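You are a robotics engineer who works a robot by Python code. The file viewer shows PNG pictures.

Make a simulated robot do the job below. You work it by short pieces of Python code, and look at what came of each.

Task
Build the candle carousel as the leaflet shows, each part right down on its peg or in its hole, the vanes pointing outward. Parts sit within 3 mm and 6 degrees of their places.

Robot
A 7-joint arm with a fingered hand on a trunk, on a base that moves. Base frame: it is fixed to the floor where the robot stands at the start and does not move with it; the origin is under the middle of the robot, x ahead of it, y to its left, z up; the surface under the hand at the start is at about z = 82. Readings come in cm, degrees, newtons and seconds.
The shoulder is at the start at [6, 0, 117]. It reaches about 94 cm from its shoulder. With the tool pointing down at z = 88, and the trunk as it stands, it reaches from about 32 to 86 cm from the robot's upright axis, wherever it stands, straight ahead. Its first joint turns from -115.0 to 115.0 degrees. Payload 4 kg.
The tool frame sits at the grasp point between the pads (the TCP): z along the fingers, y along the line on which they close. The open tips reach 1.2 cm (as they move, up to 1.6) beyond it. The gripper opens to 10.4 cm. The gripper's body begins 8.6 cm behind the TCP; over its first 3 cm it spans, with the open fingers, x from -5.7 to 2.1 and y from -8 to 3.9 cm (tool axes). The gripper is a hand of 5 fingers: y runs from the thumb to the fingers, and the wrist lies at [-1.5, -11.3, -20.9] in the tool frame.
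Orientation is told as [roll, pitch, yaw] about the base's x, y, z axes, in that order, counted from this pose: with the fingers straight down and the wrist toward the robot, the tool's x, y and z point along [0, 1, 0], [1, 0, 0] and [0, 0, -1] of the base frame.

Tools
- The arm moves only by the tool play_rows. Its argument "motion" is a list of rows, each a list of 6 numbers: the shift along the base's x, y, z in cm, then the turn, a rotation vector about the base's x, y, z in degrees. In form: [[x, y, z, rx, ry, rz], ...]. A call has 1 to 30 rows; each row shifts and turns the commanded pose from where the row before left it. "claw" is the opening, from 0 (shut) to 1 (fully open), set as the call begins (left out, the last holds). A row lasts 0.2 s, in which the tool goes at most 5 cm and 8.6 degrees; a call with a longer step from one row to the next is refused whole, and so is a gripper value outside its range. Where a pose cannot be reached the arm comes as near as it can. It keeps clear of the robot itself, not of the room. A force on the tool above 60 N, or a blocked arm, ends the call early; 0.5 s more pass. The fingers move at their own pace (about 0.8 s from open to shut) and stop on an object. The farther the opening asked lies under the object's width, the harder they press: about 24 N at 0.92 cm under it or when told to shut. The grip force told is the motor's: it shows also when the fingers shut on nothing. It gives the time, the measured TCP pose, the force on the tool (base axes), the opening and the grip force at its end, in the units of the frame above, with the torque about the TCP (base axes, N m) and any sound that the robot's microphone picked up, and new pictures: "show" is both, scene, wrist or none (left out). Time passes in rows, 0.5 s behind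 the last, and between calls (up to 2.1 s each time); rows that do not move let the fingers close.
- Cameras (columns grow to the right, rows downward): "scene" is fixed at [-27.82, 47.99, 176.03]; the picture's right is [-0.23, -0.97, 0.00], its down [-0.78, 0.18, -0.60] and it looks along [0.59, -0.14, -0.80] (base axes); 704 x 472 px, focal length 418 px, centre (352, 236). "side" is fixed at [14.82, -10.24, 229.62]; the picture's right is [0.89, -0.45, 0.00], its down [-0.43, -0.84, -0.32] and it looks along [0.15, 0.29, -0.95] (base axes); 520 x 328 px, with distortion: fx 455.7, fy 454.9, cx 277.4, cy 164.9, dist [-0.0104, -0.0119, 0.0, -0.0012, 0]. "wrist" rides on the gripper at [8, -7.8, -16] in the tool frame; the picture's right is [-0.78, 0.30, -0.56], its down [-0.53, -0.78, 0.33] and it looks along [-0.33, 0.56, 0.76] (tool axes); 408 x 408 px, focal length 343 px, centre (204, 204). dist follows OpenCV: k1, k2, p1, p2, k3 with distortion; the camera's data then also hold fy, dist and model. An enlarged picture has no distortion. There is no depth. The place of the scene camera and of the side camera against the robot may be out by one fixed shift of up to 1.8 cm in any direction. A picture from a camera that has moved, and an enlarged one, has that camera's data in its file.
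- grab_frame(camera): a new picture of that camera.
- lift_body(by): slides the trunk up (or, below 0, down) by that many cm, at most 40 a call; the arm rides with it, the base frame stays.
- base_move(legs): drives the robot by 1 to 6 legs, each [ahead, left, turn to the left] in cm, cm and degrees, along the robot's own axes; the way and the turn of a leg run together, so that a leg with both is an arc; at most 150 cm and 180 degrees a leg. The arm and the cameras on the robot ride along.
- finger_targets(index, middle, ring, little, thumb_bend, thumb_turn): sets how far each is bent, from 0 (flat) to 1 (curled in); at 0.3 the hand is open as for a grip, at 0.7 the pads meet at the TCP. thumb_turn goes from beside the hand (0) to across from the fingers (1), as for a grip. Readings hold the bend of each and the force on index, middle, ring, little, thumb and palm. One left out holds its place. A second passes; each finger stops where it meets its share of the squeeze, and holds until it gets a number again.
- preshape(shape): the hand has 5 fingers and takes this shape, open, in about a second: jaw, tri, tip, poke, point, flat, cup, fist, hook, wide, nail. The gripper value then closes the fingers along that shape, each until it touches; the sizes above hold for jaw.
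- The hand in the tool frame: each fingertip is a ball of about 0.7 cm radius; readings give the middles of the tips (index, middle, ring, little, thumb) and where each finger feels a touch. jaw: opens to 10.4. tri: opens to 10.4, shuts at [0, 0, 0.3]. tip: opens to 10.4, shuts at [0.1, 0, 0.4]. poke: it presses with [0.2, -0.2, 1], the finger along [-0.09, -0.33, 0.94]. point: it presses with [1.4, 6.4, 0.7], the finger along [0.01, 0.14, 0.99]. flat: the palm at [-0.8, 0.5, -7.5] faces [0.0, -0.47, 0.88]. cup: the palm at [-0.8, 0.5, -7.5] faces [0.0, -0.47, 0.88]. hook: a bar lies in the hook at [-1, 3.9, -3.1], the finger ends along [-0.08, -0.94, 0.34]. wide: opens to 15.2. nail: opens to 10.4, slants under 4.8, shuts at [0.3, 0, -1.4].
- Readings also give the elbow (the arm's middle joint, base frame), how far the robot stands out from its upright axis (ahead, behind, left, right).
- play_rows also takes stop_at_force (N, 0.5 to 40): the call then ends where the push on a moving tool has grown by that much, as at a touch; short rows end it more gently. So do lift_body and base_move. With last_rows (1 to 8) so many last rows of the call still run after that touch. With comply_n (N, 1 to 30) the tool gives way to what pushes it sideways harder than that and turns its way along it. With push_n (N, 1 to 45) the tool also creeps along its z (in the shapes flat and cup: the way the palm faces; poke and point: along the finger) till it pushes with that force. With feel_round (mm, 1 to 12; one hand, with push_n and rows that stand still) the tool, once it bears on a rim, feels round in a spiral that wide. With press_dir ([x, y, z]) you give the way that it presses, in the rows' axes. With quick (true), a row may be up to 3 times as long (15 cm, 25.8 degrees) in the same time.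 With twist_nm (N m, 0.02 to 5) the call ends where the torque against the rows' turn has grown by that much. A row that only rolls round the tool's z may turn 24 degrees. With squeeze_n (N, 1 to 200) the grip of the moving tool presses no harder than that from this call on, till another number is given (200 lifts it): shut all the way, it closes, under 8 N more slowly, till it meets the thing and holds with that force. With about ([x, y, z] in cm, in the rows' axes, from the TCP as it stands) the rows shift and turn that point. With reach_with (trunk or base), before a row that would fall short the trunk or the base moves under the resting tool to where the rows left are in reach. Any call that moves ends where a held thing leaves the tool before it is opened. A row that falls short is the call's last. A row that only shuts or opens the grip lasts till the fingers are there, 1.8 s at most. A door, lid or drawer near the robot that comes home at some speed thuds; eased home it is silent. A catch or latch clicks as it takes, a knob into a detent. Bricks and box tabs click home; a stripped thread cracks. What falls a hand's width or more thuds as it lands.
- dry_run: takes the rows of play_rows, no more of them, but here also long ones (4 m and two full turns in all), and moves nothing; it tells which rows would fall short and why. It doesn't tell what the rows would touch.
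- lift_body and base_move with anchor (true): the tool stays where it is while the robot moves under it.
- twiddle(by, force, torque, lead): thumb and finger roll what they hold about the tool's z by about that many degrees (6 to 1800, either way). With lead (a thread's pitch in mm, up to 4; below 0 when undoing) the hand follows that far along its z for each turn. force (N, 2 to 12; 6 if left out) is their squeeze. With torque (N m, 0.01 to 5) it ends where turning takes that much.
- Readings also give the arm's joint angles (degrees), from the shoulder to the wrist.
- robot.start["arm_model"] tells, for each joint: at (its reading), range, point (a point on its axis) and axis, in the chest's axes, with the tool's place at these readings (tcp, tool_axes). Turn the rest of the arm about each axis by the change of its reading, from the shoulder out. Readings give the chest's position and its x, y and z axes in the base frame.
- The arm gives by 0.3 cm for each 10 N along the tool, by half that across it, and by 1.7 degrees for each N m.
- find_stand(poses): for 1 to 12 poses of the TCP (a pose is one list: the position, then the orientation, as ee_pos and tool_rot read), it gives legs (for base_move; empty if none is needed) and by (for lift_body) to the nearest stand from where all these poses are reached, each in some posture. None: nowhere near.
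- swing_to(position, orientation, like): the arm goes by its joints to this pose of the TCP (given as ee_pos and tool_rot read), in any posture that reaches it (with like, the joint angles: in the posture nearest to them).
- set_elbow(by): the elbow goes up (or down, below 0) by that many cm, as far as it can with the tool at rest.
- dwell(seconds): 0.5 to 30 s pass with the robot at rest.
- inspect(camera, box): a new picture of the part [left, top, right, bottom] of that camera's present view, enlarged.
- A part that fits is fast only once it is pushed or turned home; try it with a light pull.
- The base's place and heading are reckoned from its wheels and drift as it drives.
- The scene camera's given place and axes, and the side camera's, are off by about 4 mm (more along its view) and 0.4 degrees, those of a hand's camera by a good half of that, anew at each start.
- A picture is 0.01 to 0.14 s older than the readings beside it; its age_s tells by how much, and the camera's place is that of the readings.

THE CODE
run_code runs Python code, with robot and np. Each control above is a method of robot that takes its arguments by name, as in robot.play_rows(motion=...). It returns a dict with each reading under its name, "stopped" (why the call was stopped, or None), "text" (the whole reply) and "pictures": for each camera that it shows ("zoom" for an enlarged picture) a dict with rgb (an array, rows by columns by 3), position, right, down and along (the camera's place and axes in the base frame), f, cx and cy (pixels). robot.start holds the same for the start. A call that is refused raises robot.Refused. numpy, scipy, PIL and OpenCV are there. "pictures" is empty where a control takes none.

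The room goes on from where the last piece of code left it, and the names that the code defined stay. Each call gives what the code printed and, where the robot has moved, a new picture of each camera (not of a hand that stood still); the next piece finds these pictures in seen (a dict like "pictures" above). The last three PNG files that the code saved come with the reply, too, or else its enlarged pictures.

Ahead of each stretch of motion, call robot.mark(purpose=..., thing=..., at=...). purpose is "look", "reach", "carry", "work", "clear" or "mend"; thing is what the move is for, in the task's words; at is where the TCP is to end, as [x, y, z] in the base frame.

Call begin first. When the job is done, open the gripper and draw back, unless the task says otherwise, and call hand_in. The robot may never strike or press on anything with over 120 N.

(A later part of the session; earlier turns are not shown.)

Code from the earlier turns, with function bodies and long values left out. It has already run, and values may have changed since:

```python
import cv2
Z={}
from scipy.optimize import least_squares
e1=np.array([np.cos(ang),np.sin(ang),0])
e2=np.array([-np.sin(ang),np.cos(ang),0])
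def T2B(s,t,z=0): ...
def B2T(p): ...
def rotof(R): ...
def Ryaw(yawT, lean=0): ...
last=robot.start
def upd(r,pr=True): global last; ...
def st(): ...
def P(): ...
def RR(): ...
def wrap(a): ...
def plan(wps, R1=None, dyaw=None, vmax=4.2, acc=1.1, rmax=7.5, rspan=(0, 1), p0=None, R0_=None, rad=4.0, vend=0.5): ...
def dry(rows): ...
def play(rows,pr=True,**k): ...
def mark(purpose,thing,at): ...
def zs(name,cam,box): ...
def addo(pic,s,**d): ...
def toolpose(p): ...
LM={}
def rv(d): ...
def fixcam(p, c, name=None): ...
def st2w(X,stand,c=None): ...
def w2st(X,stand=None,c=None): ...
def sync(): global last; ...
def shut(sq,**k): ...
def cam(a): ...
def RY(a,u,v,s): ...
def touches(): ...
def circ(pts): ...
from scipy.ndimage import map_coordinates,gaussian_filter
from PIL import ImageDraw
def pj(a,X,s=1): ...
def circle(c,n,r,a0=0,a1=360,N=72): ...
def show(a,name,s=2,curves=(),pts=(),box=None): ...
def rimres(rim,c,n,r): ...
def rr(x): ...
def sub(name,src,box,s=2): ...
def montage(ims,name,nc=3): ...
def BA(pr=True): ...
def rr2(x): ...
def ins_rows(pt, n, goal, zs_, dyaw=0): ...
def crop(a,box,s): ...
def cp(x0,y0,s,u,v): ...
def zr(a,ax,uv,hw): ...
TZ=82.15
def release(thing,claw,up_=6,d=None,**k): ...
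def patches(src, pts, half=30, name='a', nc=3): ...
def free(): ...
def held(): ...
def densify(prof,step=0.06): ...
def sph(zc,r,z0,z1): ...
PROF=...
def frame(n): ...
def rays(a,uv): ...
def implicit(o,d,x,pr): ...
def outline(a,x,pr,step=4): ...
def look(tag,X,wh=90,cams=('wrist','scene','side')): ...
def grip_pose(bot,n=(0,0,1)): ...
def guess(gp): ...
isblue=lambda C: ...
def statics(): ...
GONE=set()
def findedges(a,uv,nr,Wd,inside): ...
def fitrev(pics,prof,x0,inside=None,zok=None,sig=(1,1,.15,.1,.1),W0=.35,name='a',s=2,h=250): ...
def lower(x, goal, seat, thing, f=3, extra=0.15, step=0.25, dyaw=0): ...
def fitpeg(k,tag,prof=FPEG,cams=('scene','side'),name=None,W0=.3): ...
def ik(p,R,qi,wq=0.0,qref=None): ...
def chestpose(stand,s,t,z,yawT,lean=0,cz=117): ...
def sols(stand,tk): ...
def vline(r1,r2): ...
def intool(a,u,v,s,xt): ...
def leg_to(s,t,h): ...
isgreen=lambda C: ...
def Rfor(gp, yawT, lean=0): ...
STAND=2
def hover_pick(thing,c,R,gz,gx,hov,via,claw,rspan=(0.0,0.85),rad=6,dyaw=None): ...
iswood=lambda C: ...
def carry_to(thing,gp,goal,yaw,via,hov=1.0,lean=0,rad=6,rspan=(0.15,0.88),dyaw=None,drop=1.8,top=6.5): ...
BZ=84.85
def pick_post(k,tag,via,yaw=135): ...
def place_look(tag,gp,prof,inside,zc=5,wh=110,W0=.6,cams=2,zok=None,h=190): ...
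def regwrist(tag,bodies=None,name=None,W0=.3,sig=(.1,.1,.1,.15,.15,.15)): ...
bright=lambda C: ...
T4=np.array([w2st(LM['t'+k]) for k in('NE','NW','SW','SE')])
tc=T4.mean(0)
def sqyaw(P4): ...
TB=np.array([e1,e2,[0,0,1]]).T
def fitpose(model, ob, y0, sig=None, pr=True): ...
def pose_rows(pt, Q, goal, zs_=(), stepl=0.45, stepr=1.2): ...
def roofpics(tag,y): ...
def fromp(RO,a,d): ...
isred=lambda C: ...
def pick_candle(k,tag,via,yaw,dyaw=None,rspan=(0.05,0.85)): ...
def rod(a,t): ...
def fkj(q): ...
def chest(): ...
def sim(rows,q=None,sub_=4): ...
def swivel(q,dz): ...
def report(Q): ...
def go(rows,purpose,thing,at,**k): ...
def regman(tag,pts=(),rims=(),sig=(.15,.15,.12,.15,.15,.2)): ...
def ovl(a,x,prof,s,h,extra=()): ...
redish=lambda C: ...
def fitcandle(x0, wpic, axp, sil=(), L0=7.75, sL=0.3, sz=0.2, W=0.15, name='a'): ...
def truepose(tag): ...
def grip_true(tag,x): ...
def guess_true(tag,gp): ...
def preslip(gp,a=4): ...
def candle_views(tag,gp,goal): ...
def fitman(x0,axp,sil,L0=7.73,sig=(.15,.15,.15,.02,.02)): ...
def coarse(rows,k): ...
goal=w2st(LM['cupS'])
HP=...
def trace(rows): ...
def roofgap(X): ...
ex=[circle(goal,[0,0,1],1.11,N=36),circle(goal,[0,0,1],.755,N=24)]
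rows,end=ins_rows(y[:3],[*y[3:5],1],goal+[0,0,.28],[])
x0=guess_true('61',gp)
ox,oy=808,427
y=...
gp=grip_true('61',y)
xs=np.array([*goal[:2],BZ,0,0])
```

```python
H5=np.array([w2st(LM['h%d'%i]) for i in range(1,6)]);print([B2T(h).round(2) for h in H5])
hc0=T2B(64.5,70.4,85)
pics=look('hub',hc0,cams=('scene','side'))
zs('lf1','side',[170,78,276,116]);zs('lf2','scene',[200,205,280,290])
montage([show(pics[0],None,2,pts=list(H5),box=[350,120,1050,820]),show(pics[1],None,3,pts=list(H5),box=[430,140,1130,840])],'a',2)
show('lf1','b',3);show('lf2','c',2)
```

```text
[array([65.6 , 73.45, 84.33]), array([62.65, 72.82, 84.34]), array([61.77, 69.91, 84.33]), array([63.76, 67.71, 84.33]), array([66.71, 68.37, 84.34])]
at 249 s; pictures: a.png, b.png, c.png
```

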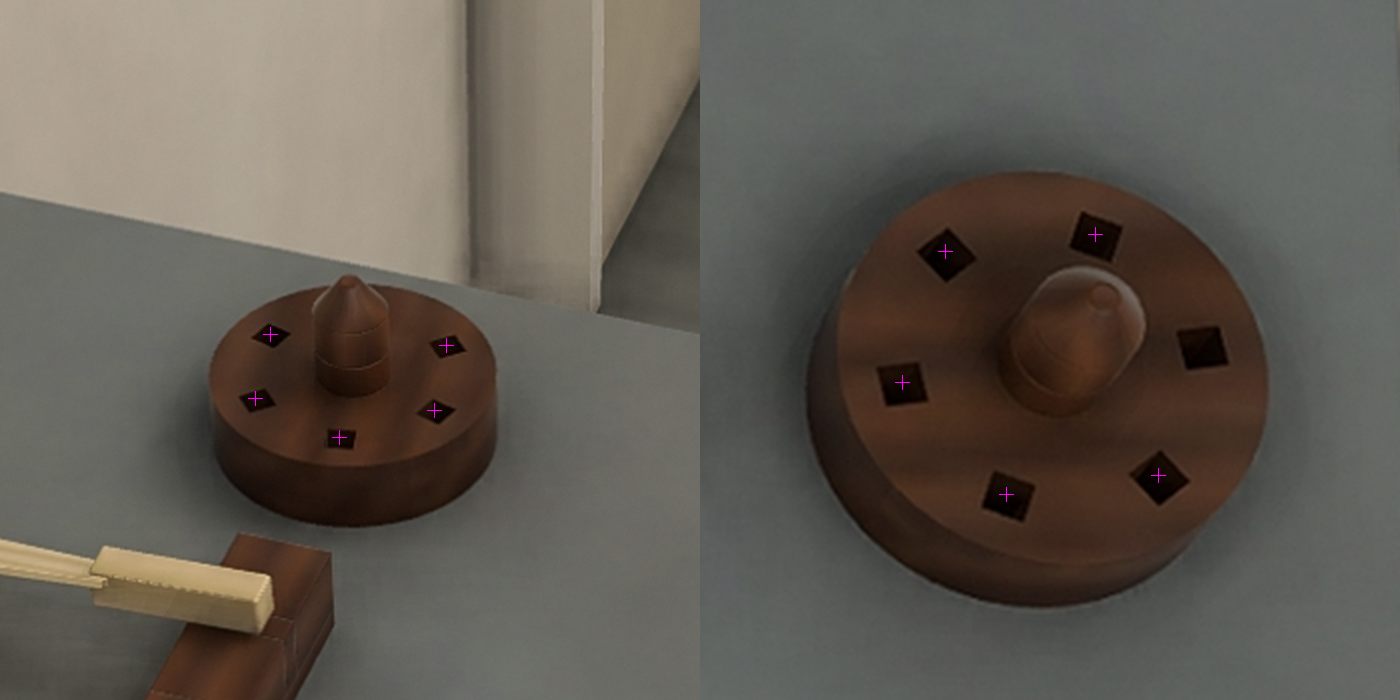

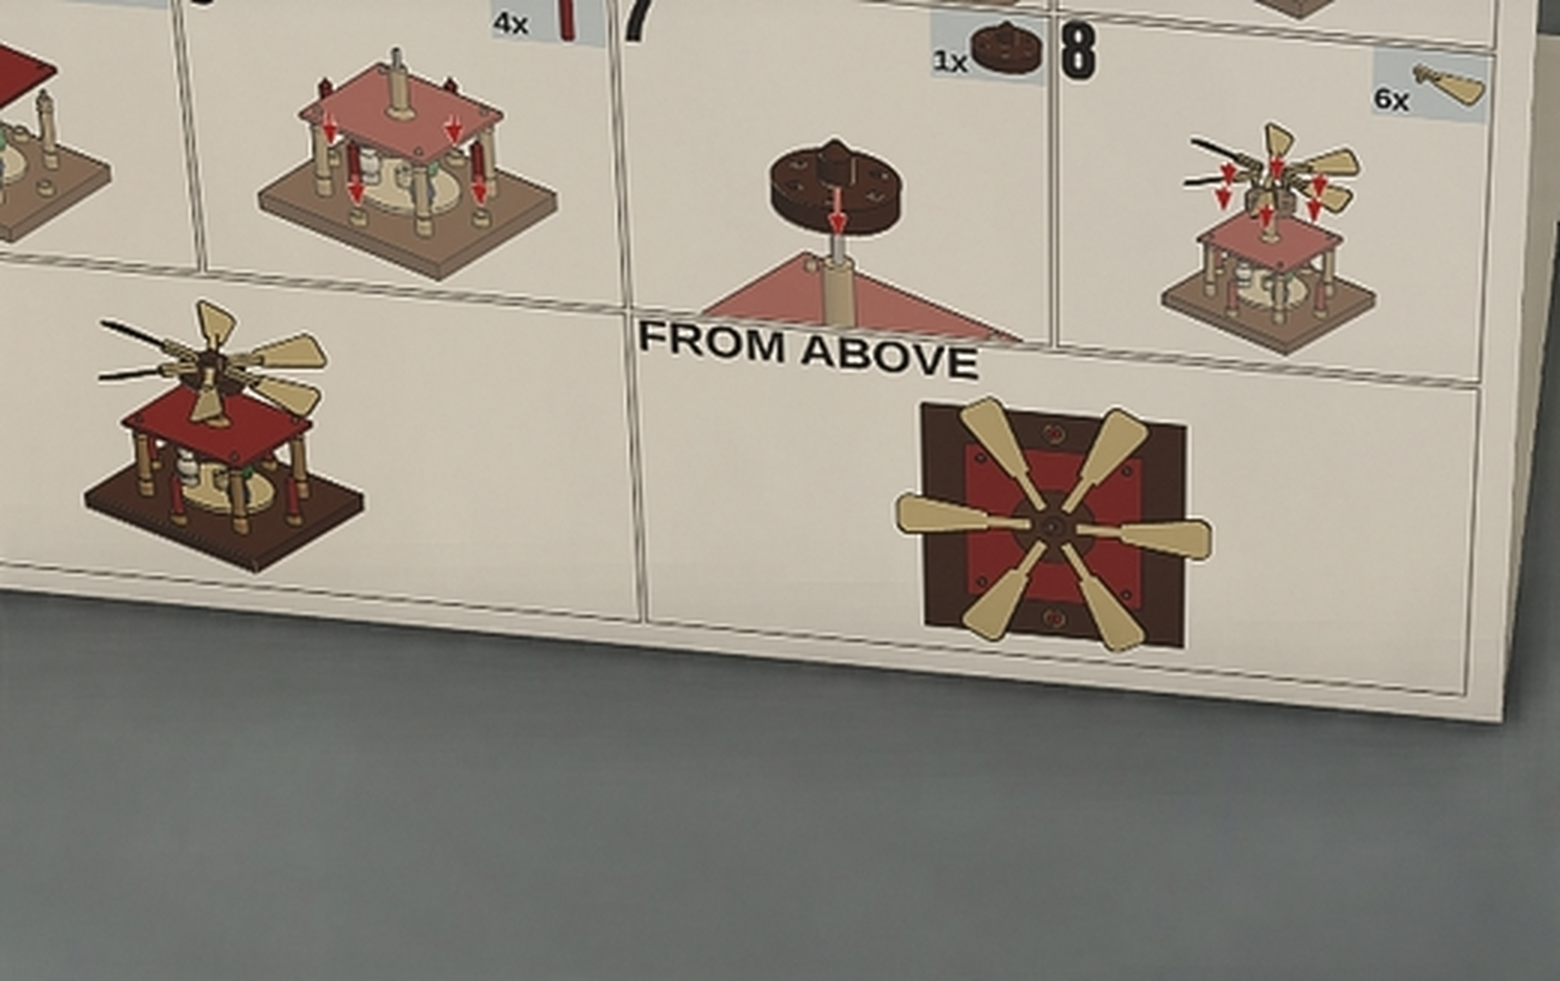

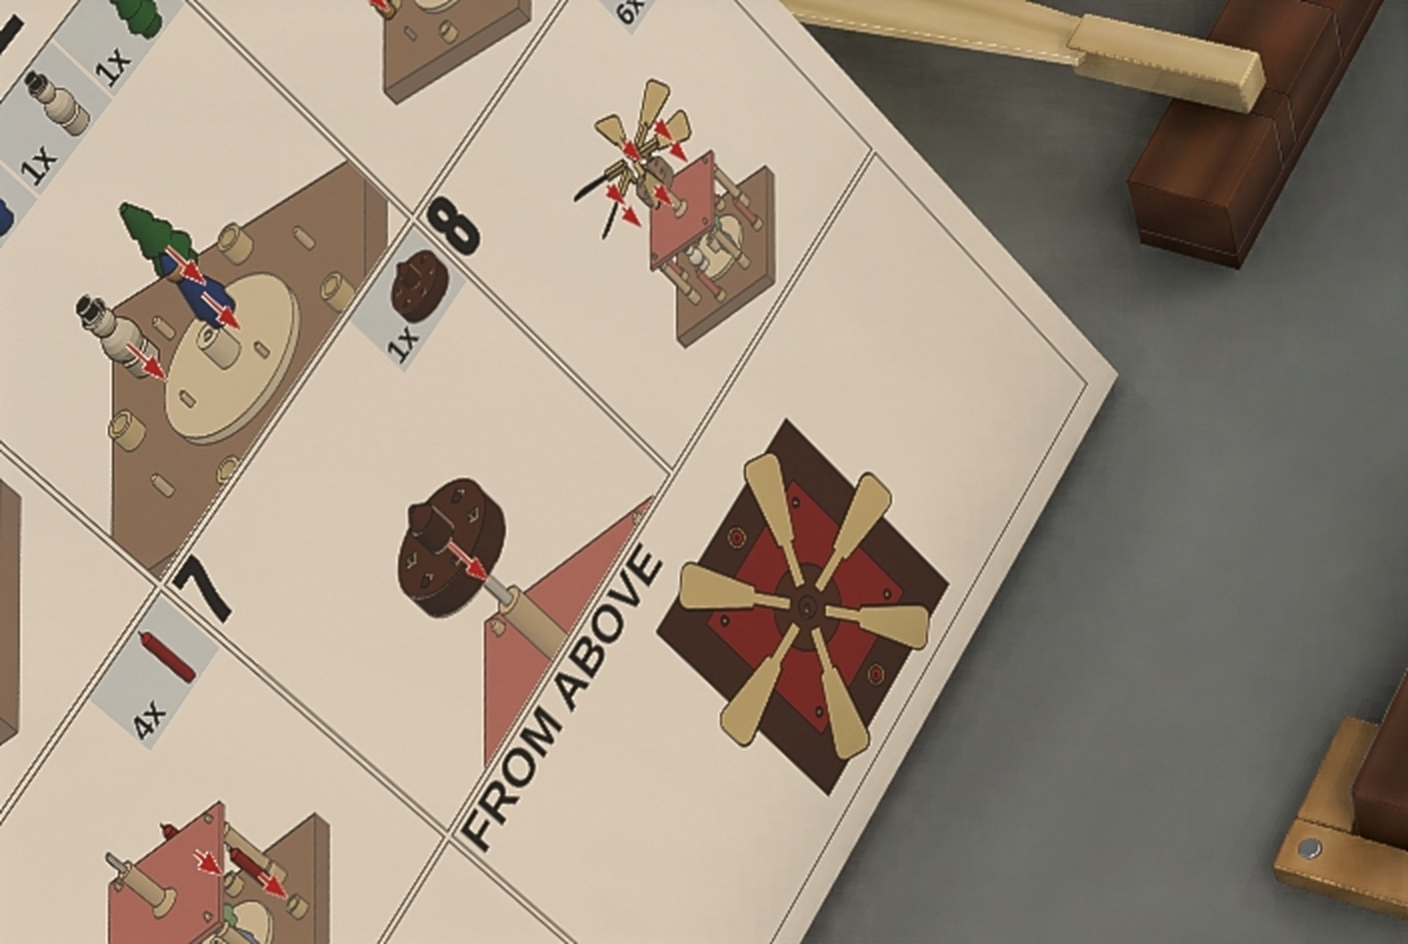

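```python
Hh=np.array([B2T(h) for h in H5]);ang=np.radians(72+60*np.arange(5))
sol=least_squares(lambda y:np.concatenate([Hh[:,0]-y[0]-y[2]*np.cos(ang+y[3]),Hh[:,1]-y[1]-y[2]*np.sin(ang+y[3])]),[64,70,3,0]);print(sol.x,np.degrees(sol.x[3]),sol.fun)
hc=T2B(*sol.x[:2],TZ);HA=72+np.degrees(sol.x[3])
print(PROF)
PROF['hub']=[(0,4.15),(2.2,4.15),(2.201,.97),(4.4,.97),(5.6,.2)]
def ovl2(a,x,prof,s,h,extra=(),pts=()):
    o=outline(a,x,densify(prof),3);im=show(a,None,s,extra,pts);d=ImageDraw.Draw(im)
    for u,v in o[0]*s: d.ellipse([u-1.5,v-1.5,u+.5,v+.5],fill=(0,255,255))
    c=((o[0].min(0)+o[0].max(0))/2*s).astype(int);print(a,'crop origin',c-h);return im.crop([c[0]-h,c[1]-h,c[0]+h,c[1]+h])
xh=np.array([*hc,0,0]);ex=[circle(hc+[0,0,2.2],[0,0,1],4.15),circle(hc+[0,0,2.2],[0,0,1],.97,N=24)]
montage([ovl2('sc_hub',xh,PROF['hub'],4,400,ex),ovl2('si_hub',xh,PROF['hub'],4,400,ex)],'a',2)
```

```text
[64.68 70.58  3.01  0.01] 0.4421790912700039 [ 0.   -0.01  0.02 -0.01 -0.01 -0.    0.02 -0.02 -0.01  0.01]
{'blue': [(0, 1.25), (1.35, 1.25), (1.35, 1.5), (4.55, 0.68), (np.float64(4.56), np.float64(0.6617401302626279)), (np.float64(4.635999999999999), np.float64(0.7244611790841516)), (np.float64(4.712), np.float64(0.7747489916095405)), (np.float64(4.787999999999999), np.float64(0.8149085838301126)), (np.float64(4.864), np.float64(0.8463828920766299)), (np.float64(4.9399999999999995), np.float64(0.8701149349367587)), (np.float64(5.016), np.float64(0.8867265643928799)), (np.float64(5.092), np.float64(0.8966136291625284)), (np.float64(5.168), np.float64(0.8999977777750343)), (np.float64(5.244), np.float64(0.896952618592532)), (np.float64(5.32), np.float64(0.8874119674649424)), (np.float64(5.396), np.float64(0.8711624417983136)), (np.float64(5.472), np.float64(0.8478183767765356)), (np.float64(5.548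), np.float64(0.8167716939267667)), (np.float64(5.6240000000000006), np.float64(0.7770997361986423)), (np.float64(5.7), np.float64(0.7273926037567331)), (5.7, 0.78), (6.92, 0.08)], 'snow': [(0, 1.26), (1.35, 1.26), (np.float64(1.36), np.float64(0.9131812525451892)), (np.float64(1.5293333333333334), np.float64(1.0991995067118416)), (np.float64(1.6986666666666668), np.float64(1.2350026540682235)), (np.float64(1.868), np.float64(1.335992514949092)), (np.float64(2.0373333333333337), np.float64(1.4096711988576944)), (np.float64(2.206666666666667), np.float64(1.4601788322743974)), (np.float64(2.3760000000000003), np.float64(1.4898738201606203)), (np.float64(2.5453333333333337), np.float64(1.499992740723175)), (np.float64(2.714666666666667), np.float64(1.490934233589426)), (np.float64(2.8840000000000003), np.float64(1.4623419572726482)), (np.float64(3.0533333333333337), np.float64(1.4130306279608928)), (np.float64(3.222666666666667), np.float64(1.3407160607509536)), (np.float64(3.3920000000000003), np.float64(1.2413847107162224)), (np.float64(3.5613333333333337), np.float64(1.107792800522231)), (np.float64(3.730666666666667), np.float64(0.9252168514581979)), (np.float64(3.9), np.float64(0.6538348415311008)), (np.float64(3.95), np.float64(0.6614378277661477)), (np.float64(4.053333333333334), np.float64(0.7627727198990683)), (np.float64(4.156666666666667), np.float64(0.8395170569374331)), (np.float64(4.26), np.float64(0.8979977728257458)), (np.float64(4.363333333333333), np.float64(0.9416238928338402)), (np.float64(4.466666666666667), np.float64(0.9723968097209881)), (np.float64(4.57), np.float64(0.9915139938498095)), (np.float64(4.673333333333334), np.float64(0.9996443812120833)), (np.float64(4.776666666666666), np.float64(0.997056779838652)), (np.float64(4.88), np.float64(0.9836666101886351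)), (np.float64(4.983333333333333), np.float64(0.9590214920543868)), (np.float64(5.086666666666667), np.float64(0.9222195448421644)), (np.float64(5.1899999999999995), np.float64(0.8717224328879007)), (np.float64(5.293333333333333), np.float64(0.8049568656490583)), (np.float64(5.3966666666666665), np.float64(0.71739497876383)), (np.float64(5.5), np.float64(0.6000000000000003)), (5.5, 1.1), (5.65, 1.1), (5.65, 0.67), (6.67, 0.67)], 'tree': [(0, 1.24), (1.5, 1.24), (1.5, 1.79), (3.22, 0.75), (3.22, 1.45), (4.95, 0.6), (4.95, 1.07), (6.8, 0.38)], 'post': [(0, 1.03), (1.75, 1.03), (2.25, 0.8), (2.9, 1.0), (3.5, 0.85), (9.7, 0.83), (10.2, 1.0), (10.6, 0.8), (11.05, 1.02), (11.8, 1.02), (11.8, 0.36), (13.2, 0.36), (13.4, 0.26)], 'col': [(0, 1.77), (0.95, 1.0), (7.0, 1.0), (7.0, 0.36), (9.75, 0.36), (9.95, 0.27)], 'candle': [(0, 0.685), (7.2, 0.685), (7.73, 0.2)]}
sc_hub crop origin [1005  634]
si_hub crop origin [621 303]
at 249 s; pictures: a.png
```

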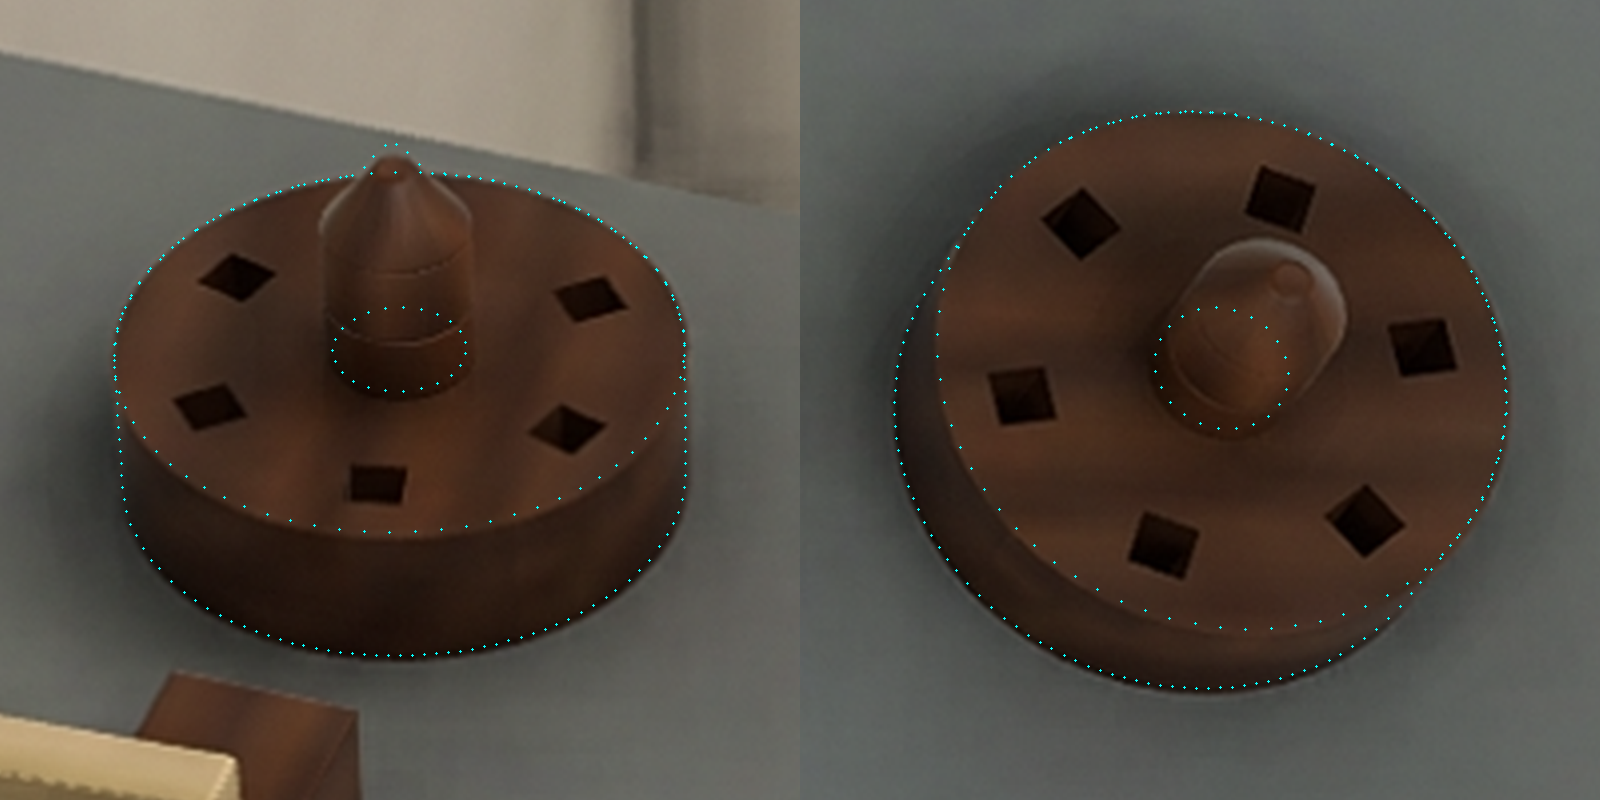

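```python
PROF['hub']=[(0,4.2),(2.2,4.2),(2.201,1.08),(4.3,1.08),(5.4,.25)]
GONE.add('cupS');release('candle',0.31,d=-3.0*e2+np.array([0,0,4.0]))
pics=look('63',goal+[0,0,3],wh=60,cams=('wrist','scene'))
exx=[circle(goal,[0,0,1],1.11,N=36)]
montage([ovl('w63',xs,PROF['candle'],2,300,exx),ovl('sc_63',xs,PROF['candle'],3,300,exx)],'a',2)
sync();R=Ryaw(62,0);g=np.array([hc[0],hc[1],TZ+3.35])-R@np.array([0,0.0,.36])
viaH=[T2B(15,32,103),T2B(32,42,104),g+[0,0,9]-3*e1-2*e2]
rows=plan(viaH+[g+[0,0,4.5]],R,rad=6,vmax=4.0,acc=.9,vend=.3,rspan=(.1,.85));report(sim(rows));print(len(rows),robot.dry_run(motion=rows[:30])['text'])
print([ (B2T(p).round().tolist(),round(min(roofgap(p+Rr@h) for h in HP),1)) for p,Rr in trace(rows)][:12])
```

```text
t 251.2 pos [27.16 20.68 95.58] T [12.24 31.87 95.58] rot [15.3, -3.6, -26.6] F [0.0, 0.4, -0.3] M [0.02, -0.04, 0.0] gap 3.12 grip 0.0 ff [0.1, 0.0, 0.1, 0.1, 0.0, 0.1] stop None
   > joints allow a turn about the tool's z of: [190.0, -20.0]
w63 crop origin [111 115]
sc_63 crop origin [759 444]
end [  53.   75.   41.   52.  123.  -29. -161.] elbow [ 51.  29. 126.] least limit margin [ 57.  21. 106.  10.  29.  50.  11.] max step 18.0 arm clearance 11.0
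22 every row is in reach
fingertips at the last pose, as now bent (base frame): [[93.6, 27.9, 90.0], [94.4, 26.4, 90.0], [92.6, 23.5, 96.0], [93.1, 22.5, 96.6], [89.9, 24.8, 90.1]]
[([13.0, 32.0, 96.0], np.float64(3.6)), ([13.0, 32.0, 98.0], np.float64(3.6)), ([14.0, 32.0, 100.0], np.float64(4.1)), ([17.0, 33.0, 103.0], np.float64(5.0)), ([20.0, 35.0, 103.0], np.float64(5.2)), ([24.0, 37.0, 104.0], np.float64(6.3)), ([27.0, 39.0, 104.0], np.float64(8.5)), ([30.0, 41.0, 104.0], np.float64(9.9)), ([34.0, 44.0, 103.0], np.float64(11.9)), ([37.0, 46.0, 103.0], np.float64(14.0)), ([39.0, 49.0, 102.0], np.float64(16.4)), ([42.0, 51.0, 101.0], np.float64(19.0))]
at 251 s; pictures: scene, wrist, side, a.png
```

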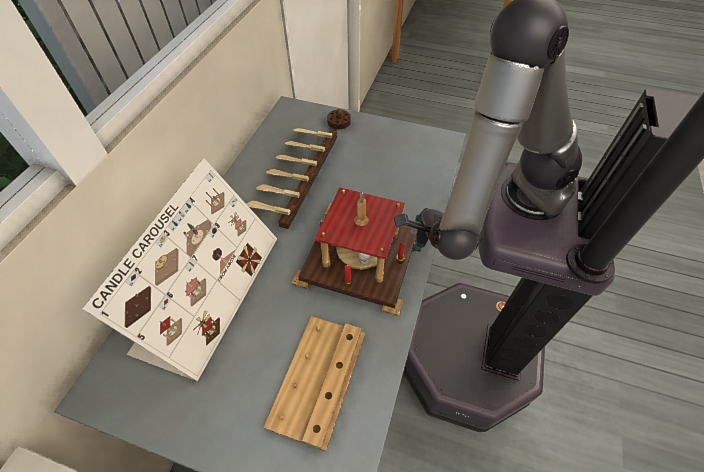

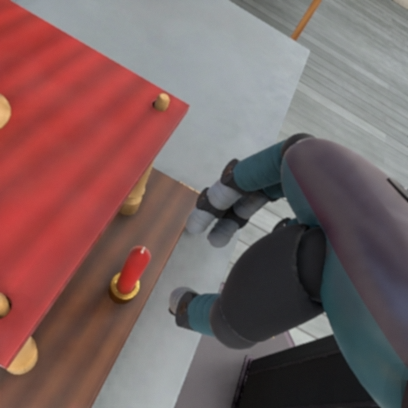

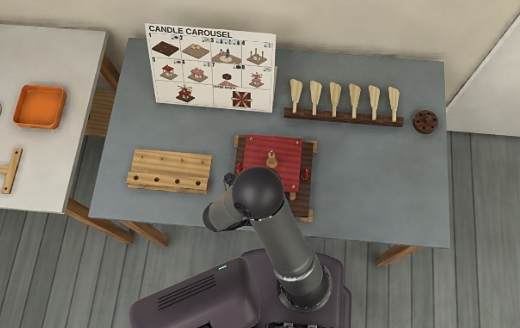

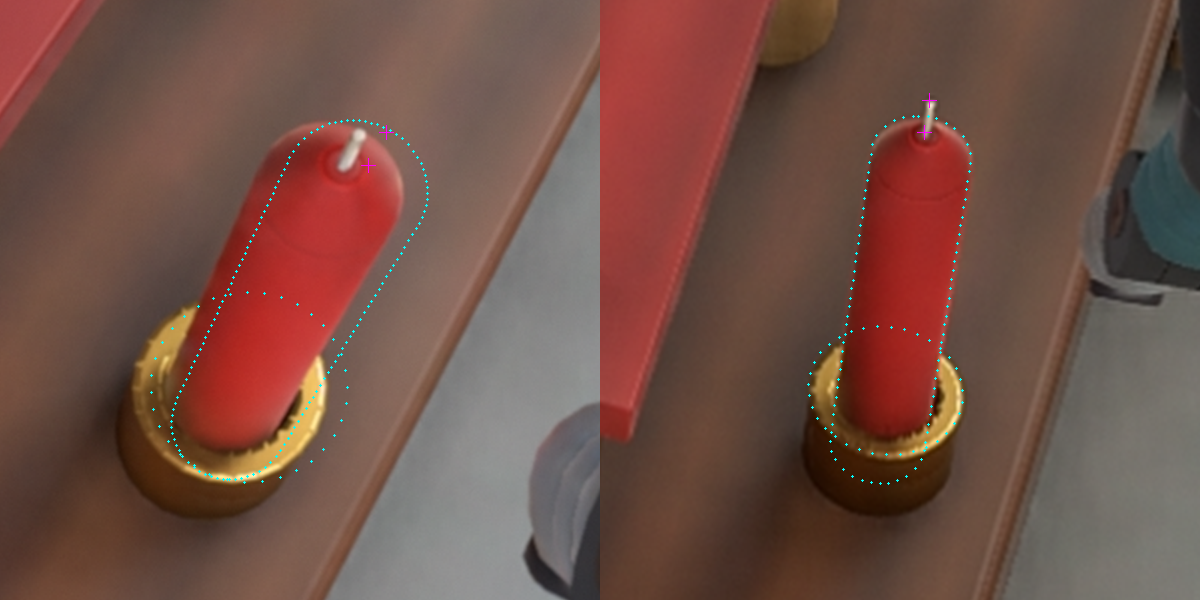

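```python
mark('reach','hub',g);play(rows,claw=0.40);print(g+[0,0,4.5],sync(),last['joint angles'],last['elbow'])
pics=look('64',hc+[0,0,2],wh=75)
isbrown=lambda c:(c[...,0]>c[...,2]*1.25+3)
montage([ovl2(pics[0],xh,PROF['hub'],2,400),ovl2(pics[1],xh,PROF['hub'],4,400)],'a',2)
```

```text
t 257.1 pos [92.12 26.03 90.45] T [64.7  70.55 90.45] rot [-0.2, 0.2, 30.3] F [0.5, -0.5, 0.4] M [0.0, -0.01, -0.03] gap 3.97 grip 0.1 ff [0.0, 0.0, 0.0, 0.1, 0.0, 0.0] stop None
   > joints allow a turn about the tool's z of: [70.0, 0.0]
[92.12 26.06 90.36] [92.   25.97 90.29] [53.1, 74.6, 40.7, 53.3, 122.4, -28.9, -159.7] [58.95, -1.6, 126.64]
w64 crop origin [-38  26]
sc_64 crop origin [1029  591]
at 257 s; pictures: scene, wrist, side, a.png
```

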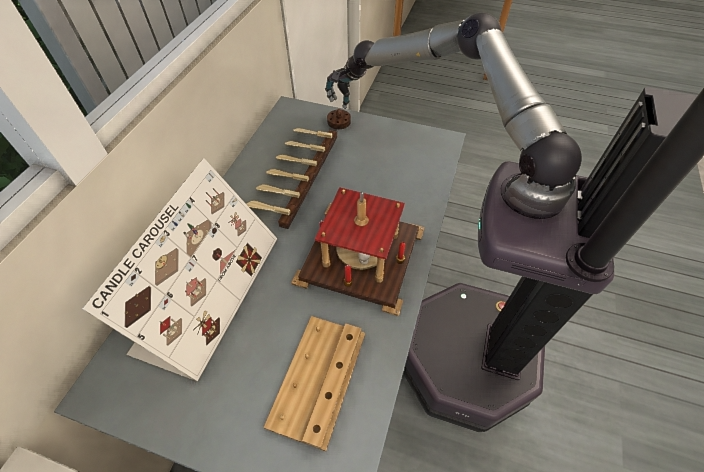

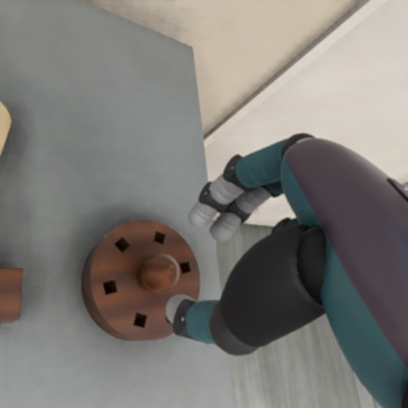

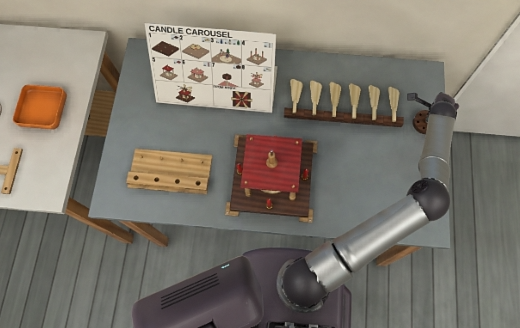

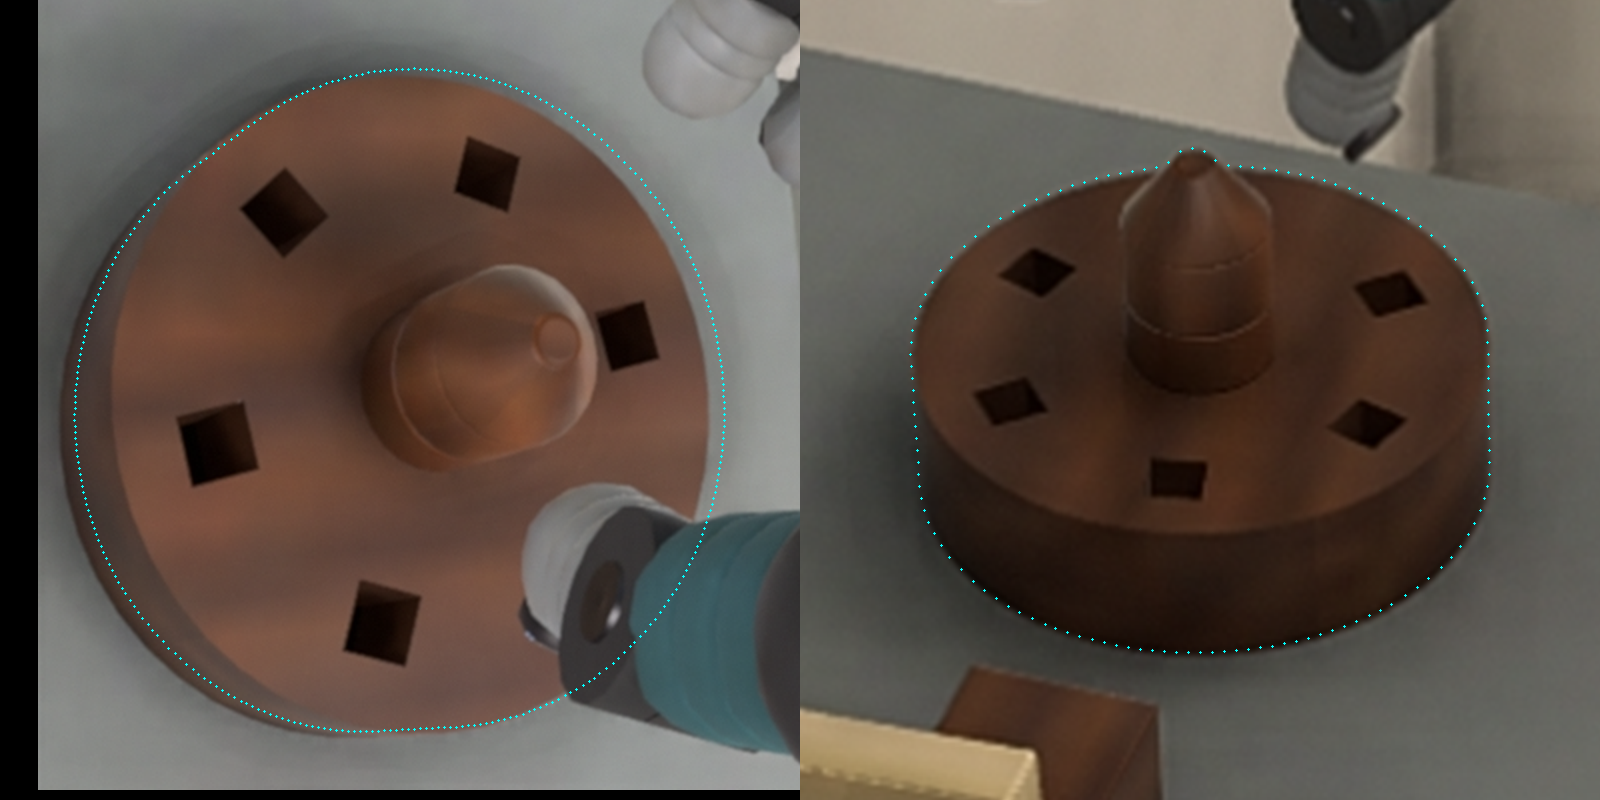

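```python
HS=0.39;HT=2.2
def hubmodel(holes=range(6),rim=True):
    X=[];N=[];K=[]
    for k in holes:
        a=np.radians(60*k);u=np.array([np.cos(a),np.sin(a),0]);v=np.array([-u[1],u[0],0])
        for n,tg in((u,v),(-u,v),(v,u),(-v,u)):
            for f in(-.5,0,.5): X.append(3.0*u+HS*n+f*HS*tg+[0,0,HT]);N.append(n);K.append(k)
    if rim:
        for a in np.radians(np.arange(0,360,6)):
            u=np.array([np.cos(a),np.sin(a),0]);X.append(4.2*u+[0,0,HT]);N.append(u);K.append(6)
    return np.array(X),np.array(N),np.array(K)
def posemat(y): return rv([y[3],y[4],0])@rv([0,0,y[5]])@TB
def edgefind(a,uv,nr,Wd,test):
    rgb=Z[a]['rgb'].astype(float);lab=cv2.cvtColor(Z[a]['rgb'],cv2.COLOR_RGB2LAB).astype(float)*[0.6,1.3,1.3]
    ts=np.arange(-Wd-3,Wd+3.01,.5);q=uv[:,None]+nr[:,None]*ts[None,:,None]-.5
    samp=lambda im:np.stack([map_coordinates(im[...,c],[q[...,1],q[...,0]],order=1,mode='nearest') for c in range(3)],-1)
    L=samp(cv2.GaussianBlur(lab,(0,0),.7));C=samp(cv2.GaussianBlur(rgb,(0,0),.7));G=np.linalg.norm(gaussian_filter(L,[0,1.5,0],order=[0,1,0]),axis=2)*2
    sc=G*np.exp(-.5*(ts/(Wd*1.1))**2)*((G>=np.roll(G,1,1))&(G>=np.roll(G,-1,1)));sc[:,:5]=0;sc[:,-5:]=0
    sc=sc*test(np.roll(C,5,1),np.roll(C,-5,1))
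    i=np.clip(sc.argmax(1),1,len(ts)-2);k=np.arange(len(uv));y0,y1,y2=G[k,i-1],G[k,i],G[k,i+1]
    h,w=rgb.shape[:2];ok=(sc[k,i]>1.2)&(uv[:,0]>3)&(uv[:,0]<w-3)&(uv[:,1]>3)&(uv[:,1]<h-3);t=ts[i]+np.clip(.25*(y0-y2)/np.minimum(y0-2*y1+y2,-1e-6),-.5,.5)
    return uv+nr*t[:,None],ok
brown=lambda C:(C[...,0]>C[...,2]*1.22)&(C[...,0]>C[...,1]*1.18)&(C[...,0]>35)
def fithub(pics,y0,sig=(.5,.5,.1,1,1,10),W0=.35,holes=range(6),name='a',h=330,rim=True):
    X,N,K=hubmodel(holes,rim);y=np.array(y0,float);y0=y.copy()
    for Wc in(W0,W0*.6,.12,.08):
        dat=[]
        for a in pics:
            Rm=posemat(y);Xw=y[:3]+X@Rm.T;uv=pj(a,Xw);tg=pj(a,Xw+np.cross([0,0,1],N)@Rm.T*.05)-uv;nr=np.stack([tg[:,1],-tg[:,0]],1);nr/=np.linalg.norm(nr,axis=1)[:,None]
            nr*=np.sign(((pj(a,Xw+N@Rm.T*.05)-uv)*nr).sum(1))[:,None];pxcm=Z[a]['f']/((st2w(y[:3],STAND)-cam(a)['position'])@cam(a)['along'])
            view=(w2st(cam(a)['position'])-y[:3]);front=(N@Rm.T)@view>0
            def test(I,O): return np.where((K<6)[:,None],brown(O)&(I.sum(-1)<.8*O.sum(-1)),brown(I)&~front[:,None])
            e,ok=edgefind(a,uv,nr,max(2,int(Wc*pxcm)),test);dat.append((a,e[ok],nr[ok],X[ok],pxcm,K[ok]))
        def res(z):
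            Rm=posemat(z);r=[]
            for j,(a,e,nr,Xm,pxcm,k) in enumerate(dat):
                q=(((pj(a,z[:3]+Xm@Rm.T)-e)*nr).sum(1)/pxcm-z[6+j]*(k<6))/(.015 if a[0]=='w' else .03);r.append(np.sqrt(25/max(len(e),25))*np.sign(q)*np.sqrt(np.log1p(q*q)))
            return np.concatenate(r+[(z[:6]-y0)/sig,z[6:]/.03])
        sol=least_squares(res,np.concatenate([y,np.zeros(len(pics))]),x_scale=[1,1,1,10,10,10]+[1]*len(pics));y=sol.x[:6]
    sd=np.sqrt(np.diag(np.linalg.inv(sol.jac.T@sol.jac)))[:6];print('hub',y,'T',B2T(y[:3]),'sd',sd,[(d[0],len(d[1])) for d in dat],'dil',sol.x[6:],'cost %.1f'%sol.cost)
    if name:
        ims=[]
        for a,e,nr,Xm,pxcm,k in dat:
            s=max(1,int(round(2*h/(10*pxcm))));im=show(a,None,s,[y[:3]+X@posemat(y).T]);d=ImageDraw.Draw(im)
            for u,v in e*s: d.ellipse([u-1.5,v-1.5,u+.5,v+.5],fill=(255,0,0))
            c=pj(a,y[:3]+[0,0,HT],s).astype(int);ims.append(im.crop([c[0]-h,c[1]-h,c[0]+h,c[1]+h]))
        montage(ims,name,len(ims))
    return y
print(TB)
yh=fithub(['w64'],[*hc,0,0,HA],sig=(.5,.5,.15,.3,.3,5));print(yh[:3]-hc)
```

```text
[[ 0.85  0.53  0.  ]
 [-0.53  0.85  0.  ]
 [ 0.    0.    1.  ]]
hub [91.96 26.1  81.98 -0.04  0.13 72.42] T [64.53 70.53 81.98] sd [0.02 0.01 0.04 0.2  0.2  0.11] [('w64', 83)] dil [-0.03] cost 2.7
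[-0.16  0.04 -0.17]
at 257 s; pictures: a.png
```

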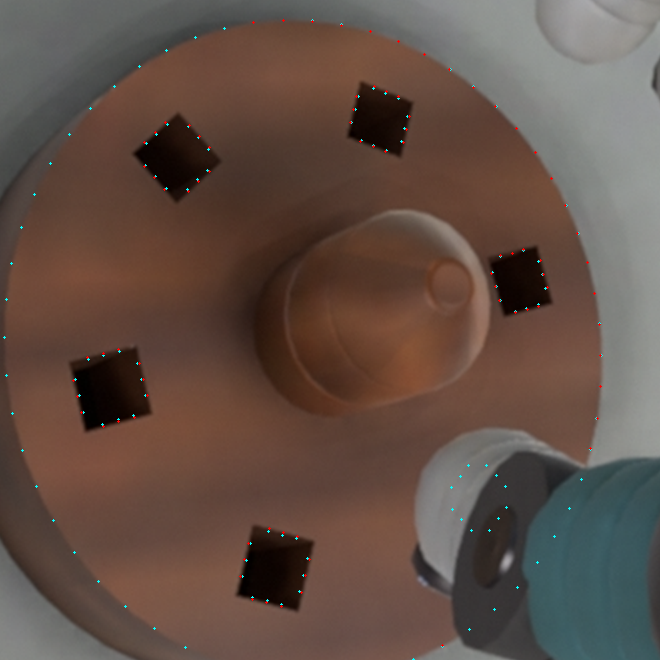

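```python
HS=.42
def intool(a,X):
    pp,Rt=toolpose(Z[a]);return Rt.T@(np.array(X)-pp)
o=intool('w64',yh[:3]+[0,0,3.35]);print(o);sync();g=P()+RR()@(o-np.array([0,0.1,.36]));print(g)
play(plan([g+[0,0,2.2],g],R,vmax=1.4,acc=0.5,vend=0.25,rad=1.2),pr=False);print(sync());assert free(),last['text']
pics=look('65',hc+[0,0,2],wh=95,cams=('wrist',));yh=fithub(['w65'],yh,sig=(.5,.5,.2,.3,.3,5));o=intool('w65',yh[:3]+[0,0,3.35]);print('in tool',o)
assert np.hypot(o[0],o[1]-.1)<.25
shut(12);sync()
pics=look('66',hc+[0,0,2],wh=95,cams=('wrist',));yh=fithub(['w66'],yh,sig=(.5,.5,.2,2,2,5),name='b')
def grip6(a,y):
    pp,Rt=toolpose(Z[a]);return Rt.T@(y[:3]-pp),Rt.T@posemat(y)
gh=grip6('w66',yh);print(gh)
```

```text
[0.15 0.06 4.96]
[91.88 26.05 85.69]
[92.09 26.18 85.83]
hub [92.19 26.18 82.13 -0.11  0.09 72.45] T [64.68 70.72 82.13] sd [0.03 0.01 0.03 0.19 0.2  0.11] [('w65', 44)] dil [0.] cost 2.4
in tool [-0.06  0.09  0.35]
t 260.3 pos [91.99 25.97 85.64] T [64.62 70.43 85.64] rot [0.0, -0.2, 30.3] F [-0.8, 0.9, 0.2] M [0.0, 0.02, -0.03] gap 1.4 grip 9.0 ff [4.4, 3.5, 0.0, 0.0, 7.9, 0.0] stop None
   > mean force: [0.19, -0.03, 0.1]
   > touch: [[0.73, 0.94, 0.45], [-0.63, 1.04, 0.4], -, -, [0.03, -1.06, 0.32]]
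   > joints allow a turn about the tool's z of: [70.0, 0.0]
[[ 0.93  1.41  0.44]
 [-0.95  1.36  0.41]
 [-0.05 -1.46  0.29]]
hub [92.16 26.13 82.13 -0.13 -0.04 74.31] T [64.68 70.66 82.13] sd [0.02 0.01 0.03 0.25 0.23 0.12] [('w66', 49)] dil [0.] cost 2.8
(array([-0.06,  0.01,  3.7 ]), array([[ 0.21,  0.98,  0.  ],
       [ 0.98, -0.21,  0.01],
       [ 0.01,  0.  , -1.  ]]))
at 260 s; pictures: scene, wrist, side, a.png, b.png
```

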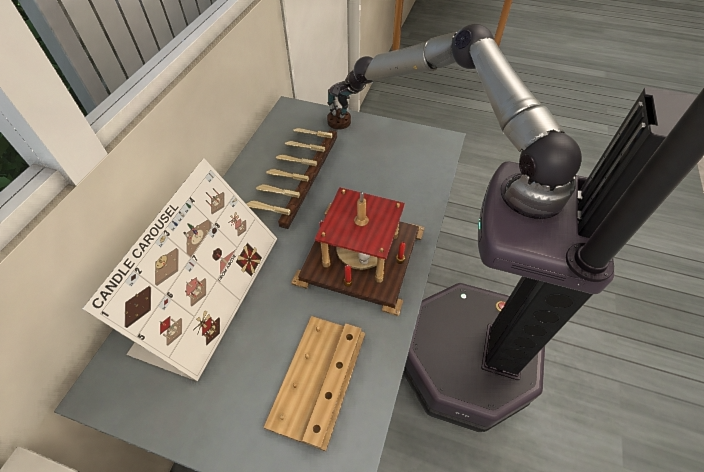

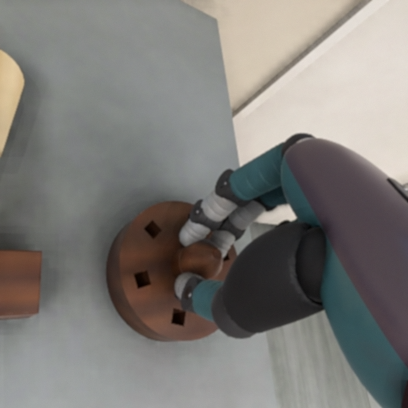

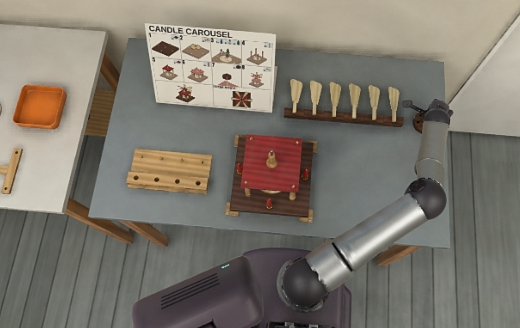

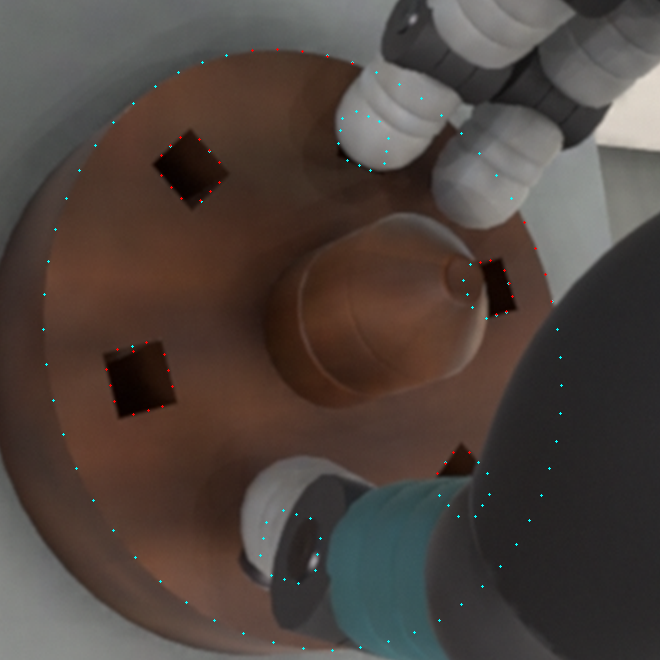

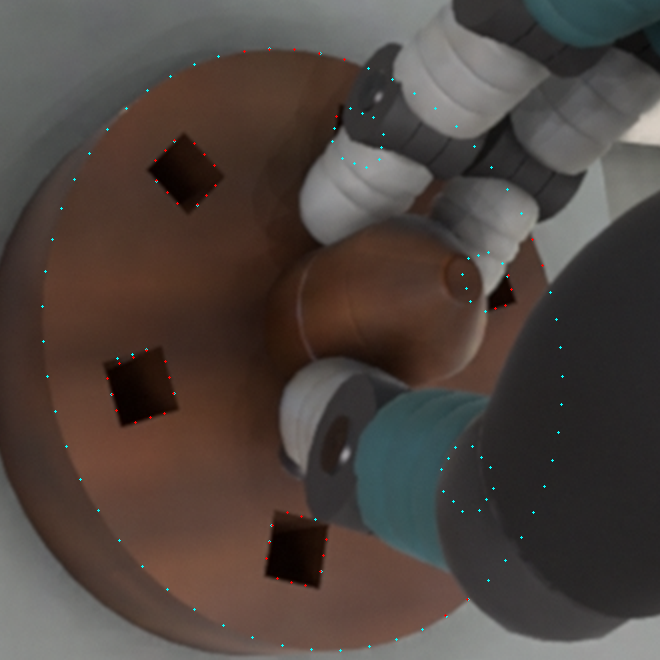

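```python
sync();PIN=np.array([tc[0],tc[1],107.35]);print(tc,B2T(PIN))
R=posemat([0,0,0,0,0,120])@gh[1].T;tgt=PIN+[0,0,1.0]-R@gh[0];p=P()
rows=plan([p+[0,0,9],T2B(30,54,113),tgt+[0,0,3],tgt],R,rad=7,vmax=3.8,acc=.7,vend=.3,rspan=(.12,.85));Q=sim(rows);report(Q);print(len(rows),robot.dry_run(motion=rows[:30])['text']);print(Q[::3].round())
print([B2T(p+Rr@gh[0]).round(1).tolist() for p,Rr in trace(rows)][-9:])
```

```text
[34.62 32.26 98.18] [ 12.5   45.64 107.35]
end [  90.   13.  111.  127.  145.  -23. -151.] elbow [ 33.   9. 151.] least limit margin [20. 31. 31. 25. 19. 84.  4.] max step 7.0 arm clearance 15.9
24 every row is in reach
fingertips at the last pose, as now bent (base frame): [[33.8, 33.7, 111.7], [35.6, 33.3, 111.7], [36.6, 30.9, 117.9], [37.7, 30.5, 118.5], [34.0, 30.7, 111.8]]
[[  52.   79.   39.   52.  120.  -25. -157.]
 [  53.   75.   41.   54.  121.  -28. -158.]
 [  57.   61.   42.   70.  121.  -28. -154.]
 [  62.   48.   48.   89.  123.  -25. -154.]
 [  70.   40.   61.  102.  128.  -26. -161.]
 [  80.   33.   79.  111.  136.  -29. -167.]
 [  86.   27.   97.  119.  141.  -30. -166.]
 [  92.   19.  113.  124.  144.  -29. -154.]
 [  90.   13.  111.  127.  145.  -23. -151.]]
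[[29.4, 53.7, 108.9], [26.1, 52.2, 109.7], [22.8, 50.6, 110.1], [19.6, 49.0, 110.5], [16.7, 47.6, 110.8], [14.4, 46.5, 110.8], [12.8, 45.8, 110.2], [12.5, 45.6, 109.0], [12.5, 45.6, 108.4]]
at 260 s; pictures: scene, wrist, side
```

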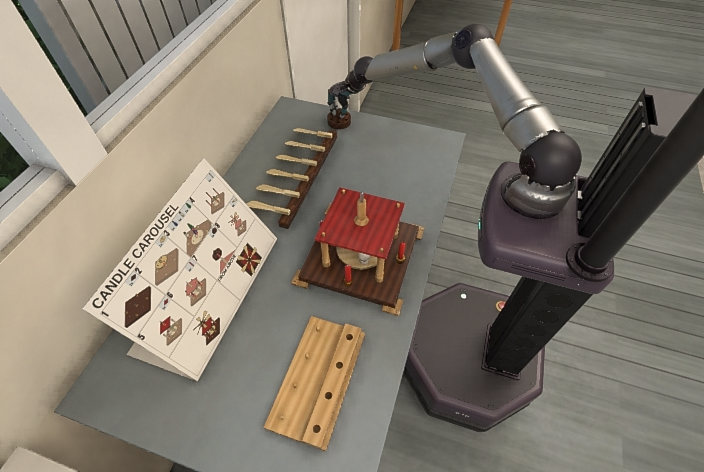

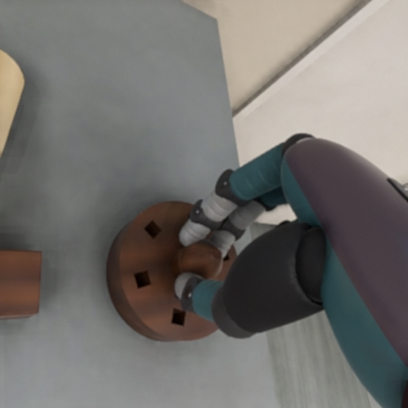

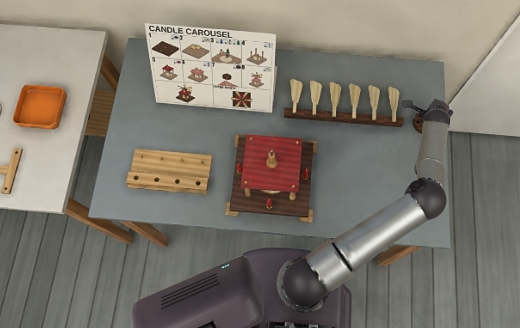

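```python
pics=look('pin',PIN-[0,0,5],cams=('scene','side'))
xc=fitrev(pics,PROF['col'],[tc[0],tc[1],97.4,0,0],inside=None,zok=lambda a,z:z>1.2,sig=(.3,.3,.1,.02,.02),W0=.2,name='a',s=3,h=420)
print(xc[:3]+9.95*np.array([*xc[3:],1]),PIN)
pics=look('rf',PIN-[0,0,10],cams=('scene','side'))
montage([show('sc_rf',None,1,pts=list(T4)),show('si_rf',None,2,pts=list(T4))],'b',2)
```

```text
fit [34.61 32.28 97.4 ] tilt [-0.02  0.1 ] sd [0.04 0.02 0.03] [0.33 0.2 ] [('sc_pin', 77), ('si_pin', 28)] dil [ 0.01 -0.01] cost 7.2
[ 34.61  32.3  107.35] [ 34.62  32.26 107.35]
at 260 s; pictures: a.png
```

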